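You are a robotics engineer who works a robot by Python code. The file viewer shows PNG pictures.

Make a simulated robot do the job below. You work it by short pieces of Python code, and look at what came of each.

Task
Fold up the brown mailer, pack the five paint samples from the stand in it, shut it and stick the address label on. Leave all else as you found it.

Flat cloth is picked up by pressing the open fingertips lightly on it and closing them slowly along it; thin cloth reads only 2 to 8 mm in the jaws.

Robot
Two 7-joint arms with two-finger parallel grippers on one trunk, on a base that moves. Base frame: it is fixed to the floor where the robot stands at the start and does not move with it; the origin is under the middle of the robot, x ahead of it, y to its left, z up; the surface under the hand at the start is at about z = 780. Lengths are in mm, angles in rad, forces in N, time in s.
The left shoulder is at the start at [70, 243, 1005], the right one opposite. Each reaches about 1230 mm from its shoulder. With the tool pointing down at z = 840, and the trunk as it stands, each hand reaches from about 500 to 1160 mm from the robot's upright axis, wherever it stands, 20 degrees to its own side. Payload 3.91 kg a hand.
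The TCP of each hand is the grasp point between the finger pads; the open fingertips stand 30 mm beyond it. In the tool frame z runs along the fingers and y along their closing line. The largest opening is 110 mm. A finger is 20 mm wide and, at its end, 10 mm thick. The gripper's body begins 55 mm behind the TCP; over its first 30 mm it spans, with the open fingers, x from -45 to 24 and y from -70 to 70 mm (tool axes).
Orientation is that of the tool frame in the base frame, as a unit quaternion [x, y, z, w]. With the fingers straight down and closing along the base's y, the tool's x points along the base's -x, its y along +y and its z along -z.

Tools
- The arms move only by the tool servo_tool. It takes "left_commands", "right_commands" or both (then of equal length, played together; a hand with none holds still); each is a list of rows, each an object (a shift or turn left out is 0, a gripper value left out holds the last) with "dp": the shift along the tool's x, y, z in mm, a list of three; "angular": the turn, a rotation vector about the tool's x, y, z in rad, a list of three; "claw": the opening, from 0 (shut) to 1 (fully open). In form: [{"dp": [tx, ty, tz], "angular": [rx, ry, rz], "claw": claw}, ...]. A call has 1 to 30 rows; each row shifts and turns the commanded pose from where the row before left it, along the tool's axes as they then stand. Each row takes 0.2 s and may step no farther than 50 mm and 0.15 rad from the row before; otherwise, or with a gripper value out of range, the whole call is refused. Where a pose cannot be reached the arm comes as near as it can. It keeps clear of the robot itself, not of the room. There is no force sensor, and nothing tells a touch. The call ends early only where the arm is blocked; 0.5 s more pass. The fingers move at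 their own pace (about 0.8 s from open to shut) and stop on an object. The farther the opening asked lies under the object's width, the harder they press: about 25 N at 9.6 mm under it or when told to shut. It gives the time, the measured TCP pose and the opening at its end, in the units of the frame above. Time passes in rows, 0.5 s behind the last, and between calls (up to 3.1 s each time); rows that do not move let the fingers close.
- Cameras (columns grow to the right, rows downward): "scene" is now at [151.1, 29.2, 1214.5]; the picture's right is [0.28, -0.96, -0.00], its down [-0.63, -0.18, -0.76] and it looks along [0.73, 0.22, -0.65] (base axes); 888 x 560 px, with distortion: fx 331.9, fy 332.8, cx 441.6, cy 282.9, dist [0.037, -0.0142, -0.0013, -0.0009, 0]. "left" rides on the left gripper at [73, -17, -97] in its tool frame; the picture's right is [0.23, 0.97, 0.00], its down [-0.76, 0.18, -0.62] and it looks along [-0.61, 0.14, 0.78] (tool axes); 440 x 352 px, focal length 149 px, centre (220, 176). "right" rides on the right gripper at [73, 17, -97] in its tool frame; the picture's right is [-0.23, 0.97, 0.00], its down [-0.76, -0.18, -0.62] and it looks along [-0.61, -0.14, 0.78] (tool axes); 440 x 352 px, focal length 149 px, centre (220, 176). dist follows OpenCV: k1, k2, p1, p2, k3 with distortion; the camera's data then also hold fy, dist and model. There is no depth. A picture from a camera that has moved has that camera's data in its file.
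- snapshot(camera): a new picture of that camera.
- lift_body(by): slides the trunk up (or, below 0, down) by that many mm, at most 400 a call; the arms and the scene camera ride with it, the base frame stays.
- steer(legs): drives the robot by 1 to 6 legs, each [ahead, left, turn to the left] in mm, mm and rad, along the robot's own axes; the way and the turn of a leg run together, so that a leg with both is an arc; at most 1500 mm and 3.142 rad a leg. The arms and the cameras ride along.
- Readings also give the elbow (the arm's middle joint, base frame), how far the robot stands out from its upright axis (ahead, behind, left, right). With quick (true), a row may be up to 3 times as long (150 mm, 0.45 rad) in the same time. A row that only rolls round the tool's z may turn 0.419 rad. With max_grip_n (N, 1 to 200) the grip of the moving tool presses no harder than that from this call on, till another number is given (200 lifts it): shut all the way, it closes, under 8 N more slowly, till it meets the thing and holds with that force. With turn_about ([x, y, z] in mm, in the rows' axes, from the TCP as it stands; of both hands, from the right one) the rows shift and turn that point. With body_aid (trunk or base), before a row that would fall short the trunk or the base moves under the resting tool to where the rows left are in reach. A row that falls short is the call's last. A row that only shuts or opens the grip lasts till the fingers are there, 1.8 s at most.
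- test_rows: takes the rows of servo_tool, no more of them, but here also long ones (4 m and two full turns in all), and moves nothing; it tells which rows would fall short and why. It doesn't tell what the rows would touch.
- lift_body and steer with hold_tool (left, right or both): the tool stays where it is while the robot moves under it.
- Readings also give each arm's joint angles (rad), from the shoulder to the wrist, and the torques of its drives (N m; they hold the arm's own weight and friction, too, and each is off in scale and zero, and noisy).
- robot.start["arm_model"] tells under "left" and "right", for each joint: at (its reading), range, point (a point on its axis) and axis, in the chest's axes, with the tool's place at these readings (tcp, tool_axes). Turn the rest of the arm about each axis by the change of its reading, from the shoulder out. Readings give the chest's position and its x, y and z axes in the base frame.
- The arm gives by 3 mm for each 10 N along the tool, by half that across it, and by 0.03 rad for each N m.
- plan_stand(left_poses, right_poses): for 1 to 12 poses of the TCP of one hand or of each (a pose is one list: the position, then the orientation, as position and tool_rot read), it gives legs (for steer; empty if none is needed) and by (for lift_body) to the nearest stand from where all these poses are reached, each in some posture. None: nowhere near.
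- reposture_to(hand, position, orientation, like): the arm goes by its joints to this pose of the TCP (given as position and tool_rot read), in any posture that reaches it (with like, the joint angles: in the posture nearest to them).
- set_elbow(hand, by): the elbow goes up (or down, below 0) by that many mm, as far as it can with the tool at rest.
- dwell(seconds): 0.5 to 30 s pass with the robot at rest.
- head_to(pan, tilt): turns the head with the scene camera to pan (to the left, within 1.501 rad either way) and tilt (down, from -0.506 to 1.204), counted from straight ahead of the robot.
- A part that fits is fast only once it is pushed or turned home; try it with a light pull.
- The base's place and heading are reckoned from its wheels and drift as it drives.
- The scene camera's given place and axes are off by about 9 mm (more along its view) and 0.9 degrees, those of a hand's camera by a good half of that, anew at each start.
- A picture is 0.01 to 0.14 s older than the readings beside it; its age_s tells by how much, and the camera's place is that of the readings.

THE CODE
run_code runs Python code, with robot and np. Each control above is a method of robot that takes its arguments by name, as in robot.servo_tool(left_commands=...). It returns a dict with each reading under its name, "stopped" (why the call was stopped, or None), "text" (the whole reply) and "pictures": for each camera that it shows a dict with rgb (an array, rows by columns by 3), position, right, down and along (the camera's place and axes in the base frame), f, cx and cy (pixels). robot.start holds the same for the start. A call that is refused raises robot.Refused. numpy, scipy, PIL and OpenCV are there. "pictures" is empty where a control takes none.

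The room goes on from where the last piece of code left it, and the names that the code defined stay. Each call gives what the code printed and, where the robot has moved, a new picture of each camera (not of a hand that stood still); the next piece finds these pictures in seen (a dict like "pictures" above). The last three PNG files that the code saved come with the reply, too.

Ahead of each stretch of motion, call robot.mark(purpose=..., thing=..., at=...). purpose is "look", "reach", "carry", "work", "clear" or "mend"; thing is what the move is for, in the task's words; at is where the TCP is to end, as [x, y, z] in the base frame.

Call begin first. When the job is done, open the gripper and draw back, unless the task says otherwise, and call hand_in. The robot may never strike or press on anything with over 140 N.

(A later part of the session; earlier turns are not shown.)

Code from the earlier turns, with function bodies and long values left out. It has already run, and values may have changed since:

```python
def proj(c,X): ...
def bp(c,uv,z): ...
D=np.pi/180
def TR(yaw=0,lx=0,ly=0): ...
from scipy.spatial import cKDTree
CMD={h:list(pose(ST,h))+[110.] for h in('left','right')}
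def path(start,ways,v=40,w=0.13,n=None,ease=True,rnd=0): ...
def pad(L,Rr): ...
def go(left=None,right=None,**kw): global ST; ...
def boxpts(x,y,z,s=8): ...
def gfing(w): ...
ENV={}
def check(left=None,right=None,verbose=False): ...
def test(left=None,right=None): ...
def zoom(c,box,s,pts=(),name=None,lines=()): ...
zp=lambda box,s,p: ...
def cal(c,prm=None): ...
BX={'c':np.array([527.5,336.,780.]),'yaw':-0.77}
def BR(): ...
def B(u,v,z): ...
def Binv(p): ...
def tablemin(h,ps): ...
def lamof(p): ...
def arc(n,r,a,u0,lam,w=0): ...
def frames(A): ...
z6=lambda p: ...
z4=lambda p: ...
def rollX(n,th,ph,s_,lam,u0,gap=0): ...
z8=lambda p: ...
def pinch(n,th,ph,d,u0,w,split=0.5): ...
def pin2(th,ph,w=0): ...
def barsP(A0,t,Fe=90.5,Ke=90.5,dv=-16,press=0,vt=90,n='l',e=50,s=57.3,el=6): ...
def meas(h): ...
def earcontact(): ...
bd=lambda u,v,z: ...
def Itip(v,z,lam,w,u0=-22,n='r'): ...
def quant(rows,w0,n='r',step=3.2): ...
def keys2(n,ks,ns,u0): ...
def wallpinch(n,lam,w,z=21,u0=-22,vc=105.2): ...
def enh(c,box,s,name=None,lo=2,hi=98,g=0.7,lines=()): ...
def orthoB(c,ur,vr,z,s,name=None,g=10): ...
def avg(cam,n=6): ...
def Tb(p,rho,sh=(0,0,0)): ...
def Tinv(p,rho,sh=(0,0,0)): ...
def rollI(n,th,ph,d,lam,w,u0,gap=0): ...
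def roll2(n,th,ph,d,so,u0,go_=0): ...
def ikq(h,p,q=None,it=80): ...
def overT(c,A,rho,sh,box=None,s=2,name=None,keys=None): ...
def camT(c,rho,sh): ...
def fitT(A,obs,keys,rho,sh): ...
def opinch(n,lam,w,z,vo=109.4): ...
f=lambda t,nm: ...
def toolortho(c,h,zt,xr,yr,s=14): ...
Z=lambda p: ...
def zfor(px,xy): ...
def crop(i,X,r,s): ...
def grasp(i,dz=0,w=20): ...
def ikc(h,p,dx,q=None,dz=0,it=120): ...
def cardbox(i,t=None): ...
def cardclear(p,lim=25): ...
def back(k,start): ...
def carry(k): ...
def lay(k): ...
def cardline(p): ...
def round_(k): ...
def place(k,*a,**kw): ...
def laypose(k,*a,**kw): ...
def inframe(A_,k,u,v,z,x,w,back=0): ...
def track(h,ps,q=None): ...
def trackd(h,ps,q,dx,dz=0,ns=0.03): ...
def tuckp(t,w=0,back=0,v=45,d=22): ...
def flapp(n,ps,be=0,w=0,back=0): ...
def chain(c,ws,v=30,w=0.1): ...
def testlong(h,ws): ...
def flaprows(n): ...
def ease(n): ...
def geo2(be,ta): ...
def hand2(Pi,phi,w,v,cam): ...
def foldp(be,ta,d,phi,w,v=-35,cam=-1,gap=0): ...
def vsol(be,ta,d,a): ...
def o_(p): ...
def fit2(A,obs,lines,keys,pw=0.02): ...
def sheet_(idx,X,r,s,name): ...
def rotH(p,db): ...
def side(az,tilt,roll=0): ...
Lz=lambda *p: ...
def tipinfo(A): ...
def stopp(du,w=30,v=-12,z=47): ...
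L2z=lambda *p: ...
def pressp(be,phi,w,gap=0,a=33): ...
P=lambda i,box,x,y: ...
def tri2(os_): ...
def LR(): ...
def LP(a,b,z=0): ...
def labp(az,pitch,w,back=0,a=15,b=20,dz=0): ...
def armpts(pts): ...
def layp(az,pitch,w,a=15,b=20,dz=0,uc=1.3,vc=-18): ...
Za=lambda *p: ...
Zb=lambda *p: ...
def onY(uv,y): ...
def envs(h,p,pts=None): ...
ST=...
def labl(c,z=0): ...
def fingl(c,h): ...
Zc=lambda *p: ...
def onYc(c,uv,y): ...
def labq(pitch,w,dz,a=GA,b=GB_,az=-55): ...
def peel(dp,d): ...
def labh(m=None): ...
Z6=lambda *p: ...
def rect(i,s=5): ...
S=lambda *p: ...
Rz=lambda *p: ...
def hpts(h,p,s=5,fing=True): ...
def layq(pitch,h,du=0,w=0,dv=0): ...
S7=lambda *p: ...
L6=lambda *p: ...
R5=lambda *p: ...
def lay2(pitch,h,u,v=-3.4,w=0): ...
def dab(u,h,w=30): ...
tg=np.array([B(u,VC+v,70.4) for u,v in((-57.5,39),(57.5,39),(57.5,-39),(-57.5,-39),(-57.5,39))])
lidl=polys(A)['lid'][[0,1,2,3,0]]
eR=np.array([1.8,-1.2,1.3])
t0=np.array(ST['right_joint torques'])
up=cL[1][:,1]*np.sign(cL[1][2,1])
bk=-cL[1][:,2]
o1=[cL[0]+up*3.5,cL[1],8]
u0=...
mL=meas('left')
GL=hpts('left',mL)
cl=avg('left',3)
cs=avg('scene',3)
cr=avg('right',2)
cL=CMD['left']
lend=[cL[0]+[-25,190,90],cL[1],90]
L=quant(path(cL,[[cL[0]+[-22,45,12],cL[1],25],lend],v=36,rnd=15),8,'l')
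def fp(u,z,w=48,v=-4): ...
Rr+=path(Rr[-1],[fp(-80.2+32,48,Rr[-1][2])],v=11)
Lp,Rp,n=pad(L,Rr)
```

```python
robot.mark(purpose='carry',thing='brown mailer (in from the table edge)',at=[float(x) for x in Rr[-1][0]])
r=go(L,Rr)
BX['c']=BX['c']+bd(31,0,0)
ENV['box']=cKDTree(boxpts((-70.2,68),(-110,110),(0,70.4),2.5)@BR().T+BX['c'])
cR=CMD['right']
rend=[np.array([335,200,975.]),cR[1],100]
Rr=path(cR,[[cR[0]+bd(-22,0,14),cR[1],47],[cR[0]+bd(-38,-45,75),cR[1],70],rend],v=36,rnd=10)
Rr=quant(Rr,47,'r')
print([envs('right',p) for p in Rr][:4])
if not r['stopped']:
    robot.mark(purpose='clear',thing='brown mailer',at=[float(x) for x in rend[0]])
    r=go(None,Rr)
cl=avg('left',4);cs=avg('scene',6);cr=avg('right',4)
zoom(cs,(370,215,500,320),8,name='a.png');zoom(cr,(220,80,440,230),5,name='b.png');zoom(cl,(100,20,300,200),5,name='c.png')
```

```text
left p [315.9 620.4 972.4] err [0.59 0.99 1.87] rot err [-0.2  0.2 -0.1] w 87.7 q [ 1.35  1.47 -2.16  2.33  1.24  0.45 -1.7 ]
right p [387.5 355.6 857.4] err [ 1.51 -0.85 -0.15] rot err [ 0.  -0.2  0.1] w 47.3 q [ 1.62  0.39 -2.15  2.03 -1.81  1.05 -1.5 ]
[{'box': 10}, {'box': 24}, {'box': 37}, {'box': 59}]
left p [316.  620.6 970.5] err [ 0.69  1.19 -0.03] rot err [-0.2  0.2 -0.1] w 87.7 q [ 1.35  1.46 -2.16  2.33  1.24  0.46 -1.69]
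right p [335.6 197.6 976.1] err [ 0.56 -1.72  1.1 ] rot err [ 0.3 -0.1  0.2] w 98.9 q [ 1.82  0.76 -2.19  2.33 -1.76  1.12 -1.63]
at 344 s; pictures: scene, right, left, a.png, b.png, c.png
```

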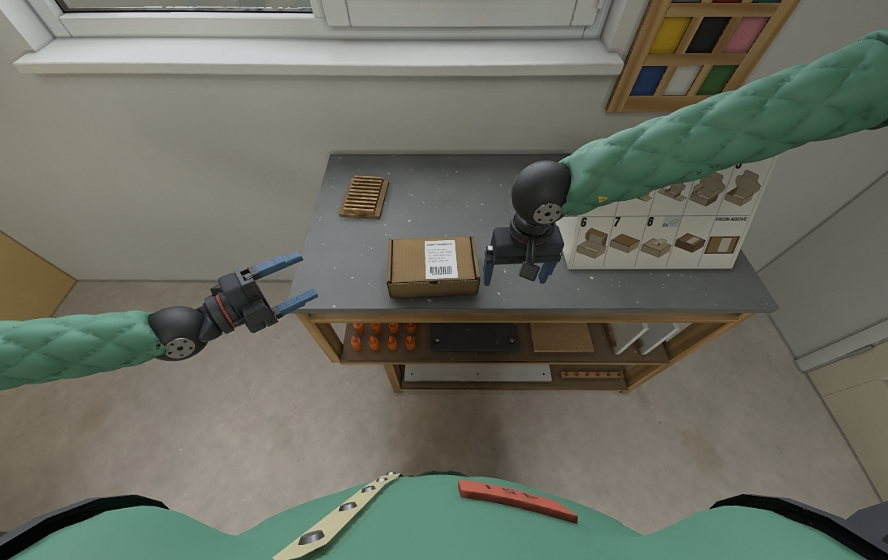

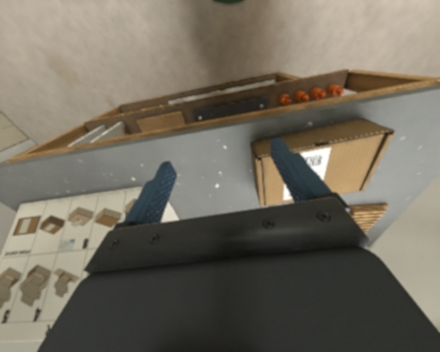

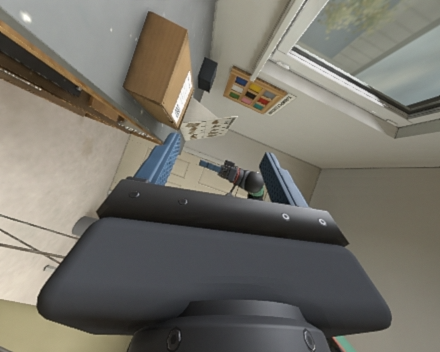

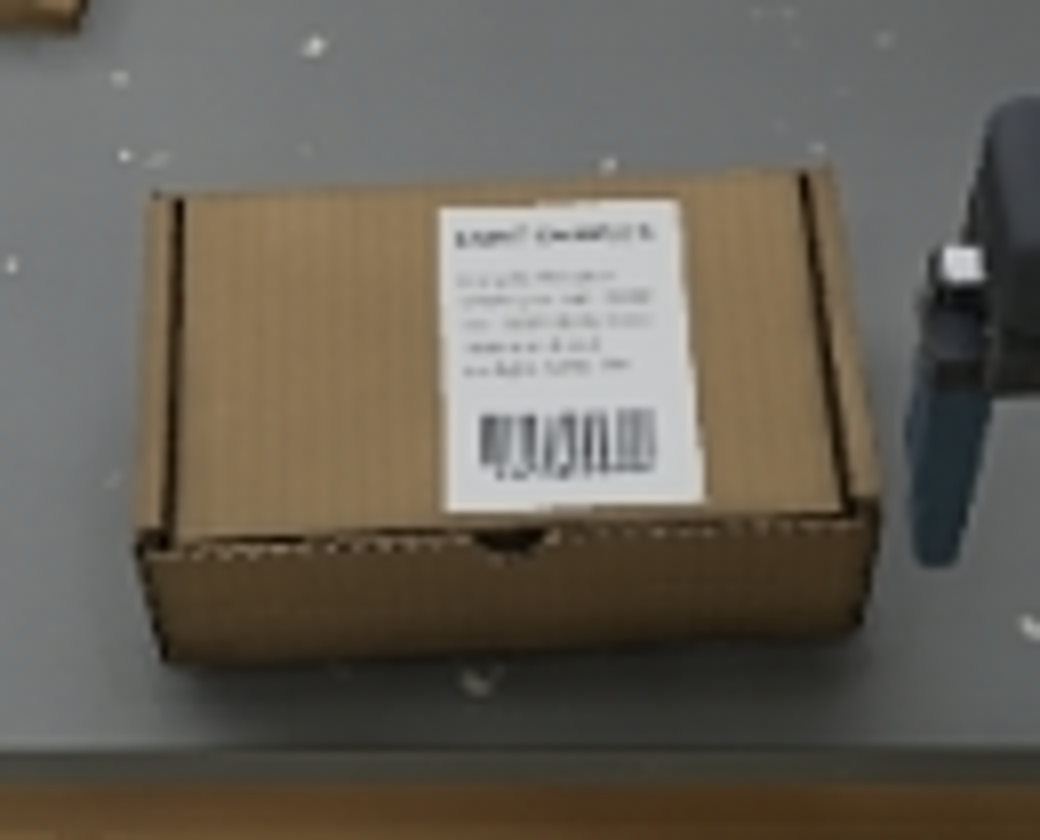

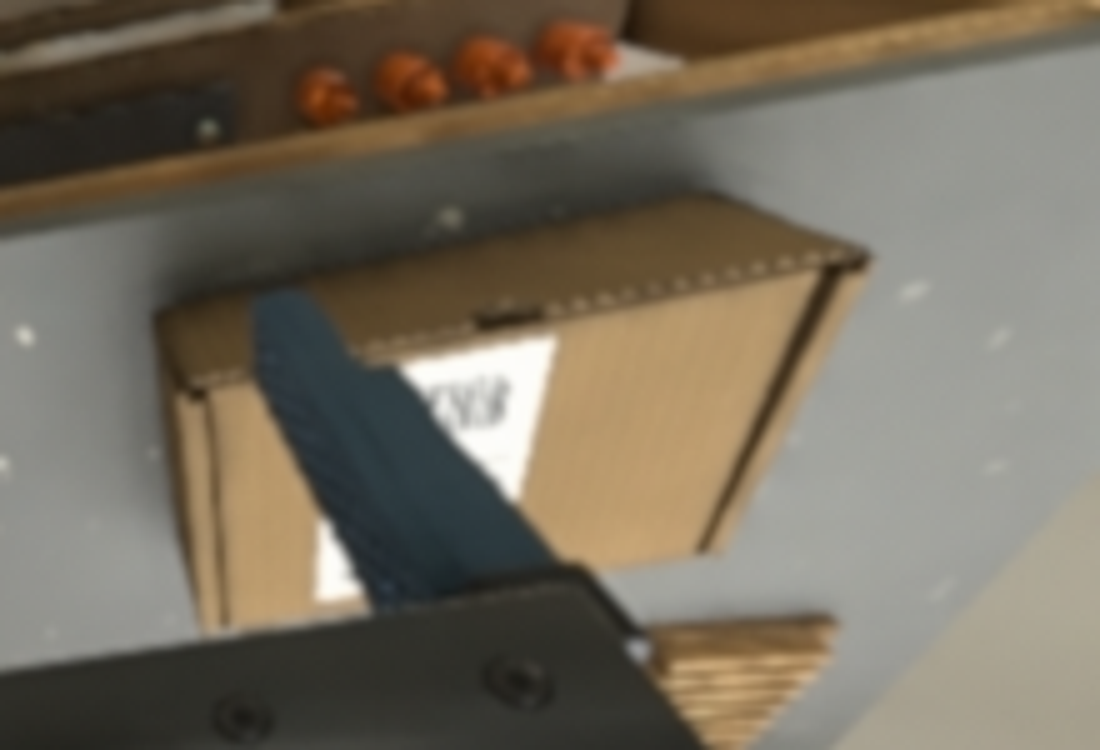

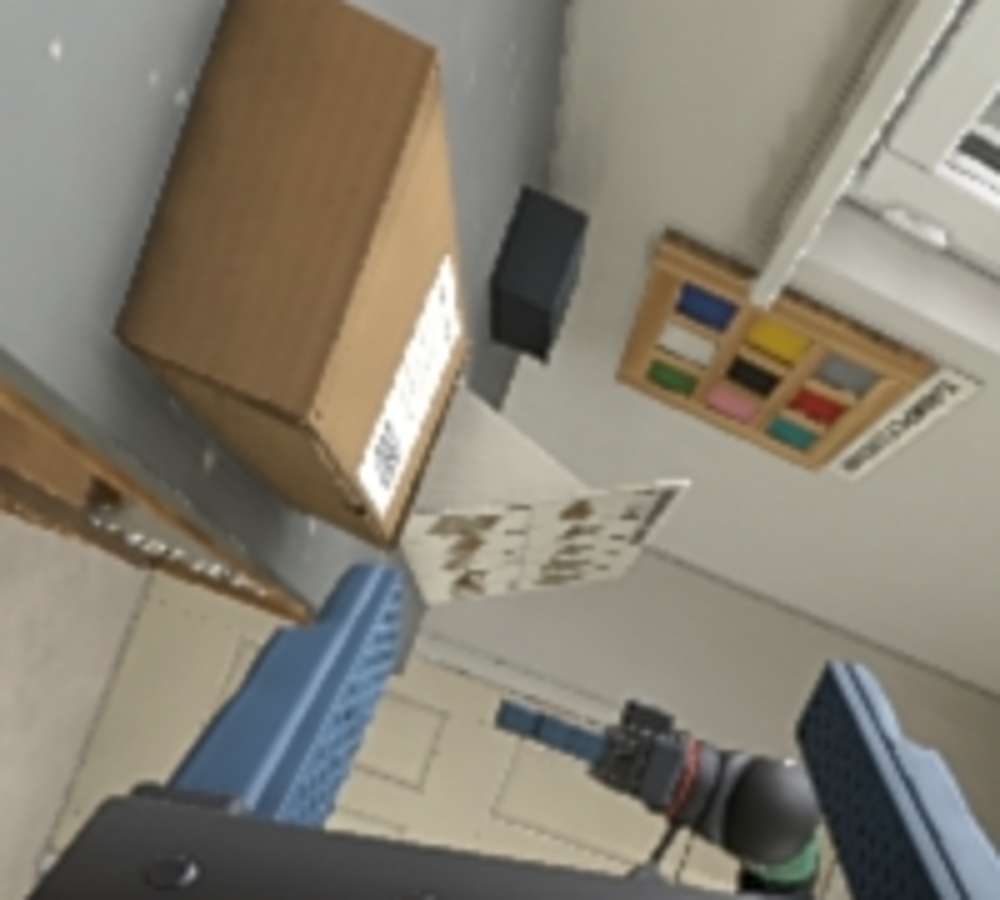

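```python
before=cs
ST=robot.dwell(seconds=10)
cs=avg('scene',6);cl=avg('left',4);a_=cal(cs)
S8=lambda *p:zp((370,215),8,p)
lid=np.array([bp(a_,S8(*p),850.) for p in((180,200),(803,175),(847,512),(168,540))]);lab=np.array([bp(a_,S8(*p),850.) for p in((440,209),(679,199),(706,501),(446,512))])
print('label centre - lid centre (u,v)',(BR().T@(lab.mean(0)-lid.mean(0))).round(1),'yaw diff',round((np.arctan2(*(lab[0]+lab[1]-lab[2]-lab[3])[1::-1])-np.arctan2(*(lid[0]+lid[1]-lid[2]-lid[3])[1::-1]))/D,1))
print('picture change on the box',np.abs(cs['rgb'][235:300,385:482].astype(int)-before['rgb'][235:300,385:482]).mean().round(2))
b_=cal(cl);pts=[proj(b_,np.array(x)) for x in((767,-53,780.2),(871,-43,780.2),(871,-43,853),(638,7,1042))]
zoom(cl,(170,40,250,130),10,pts=pts,name='b.png')
zoom(cs,(320,160,520,320),5.5,name='a.png',pts=[proj(a_,np.array([x,y,780.2])) for x in(668,832) for y in(508,642)])
```

```text
label centre - lid centre (u,v) [ -1.  -20.5   0. ] yaw diff -0.5
picture change on the box 1.52
at 354 s; pictures: scene, b.png, a.png
```

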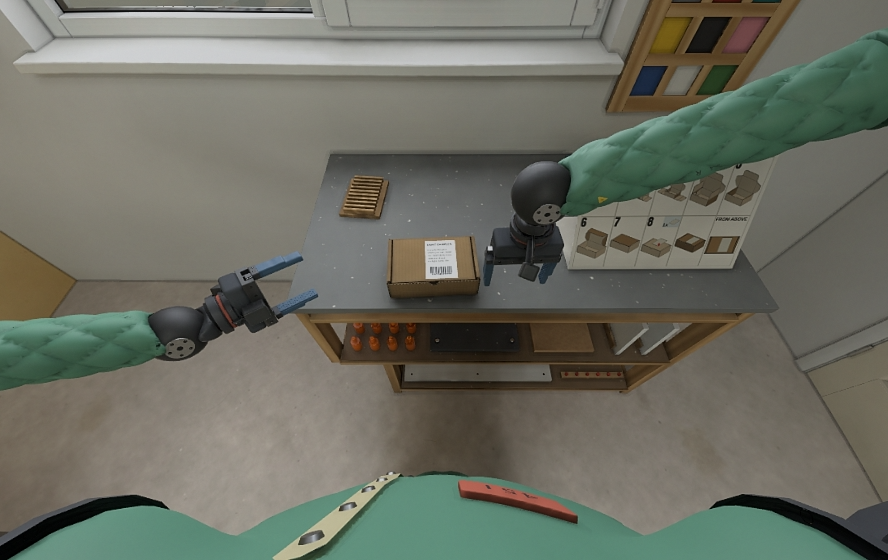

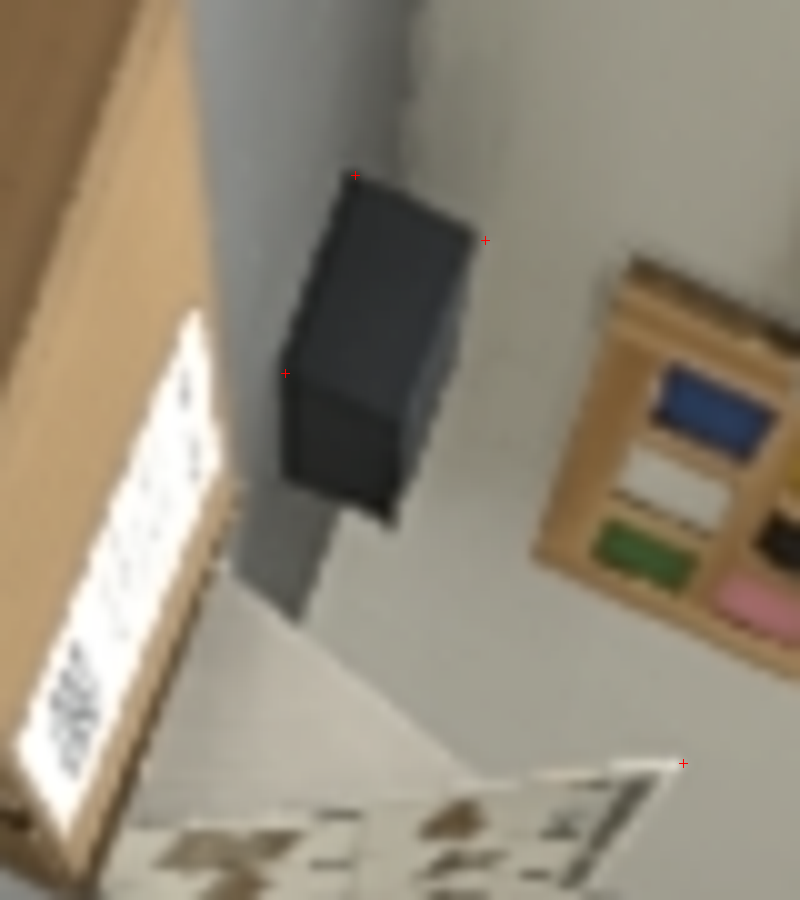

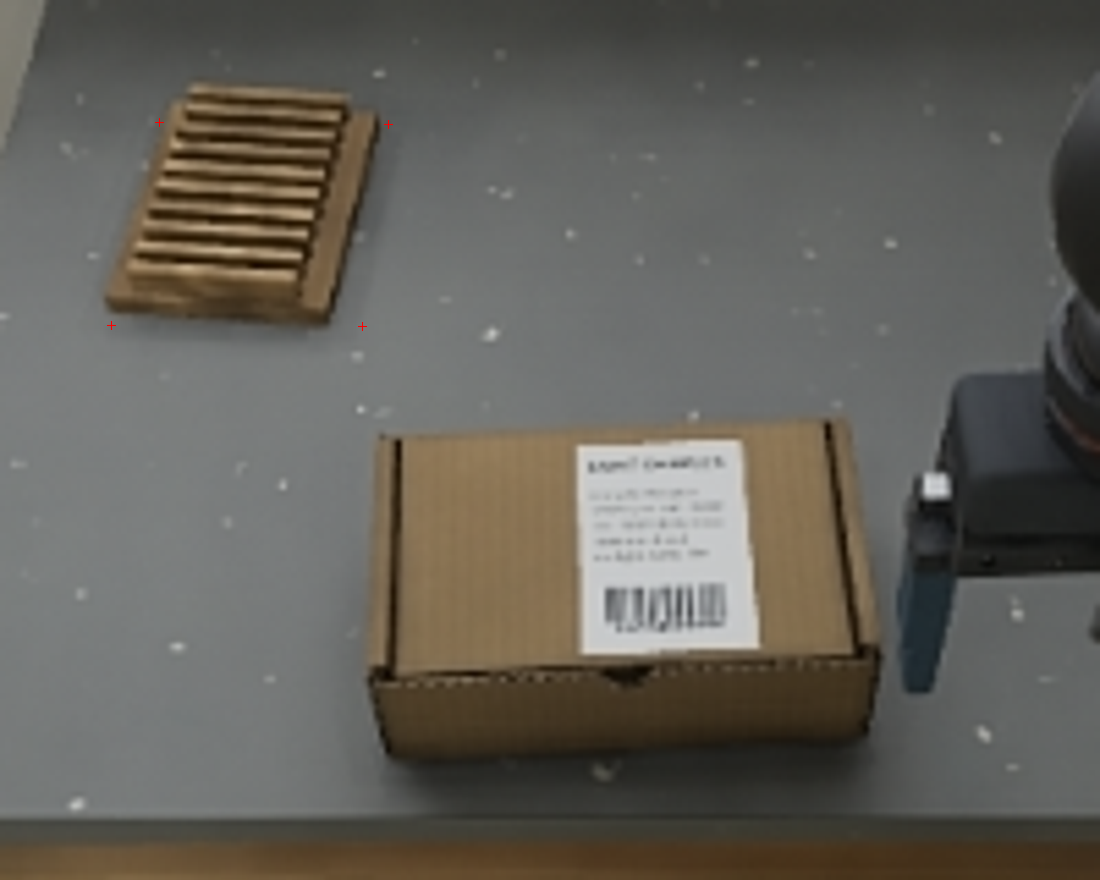

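Request:
hand_in()

```text
Handed in.
```

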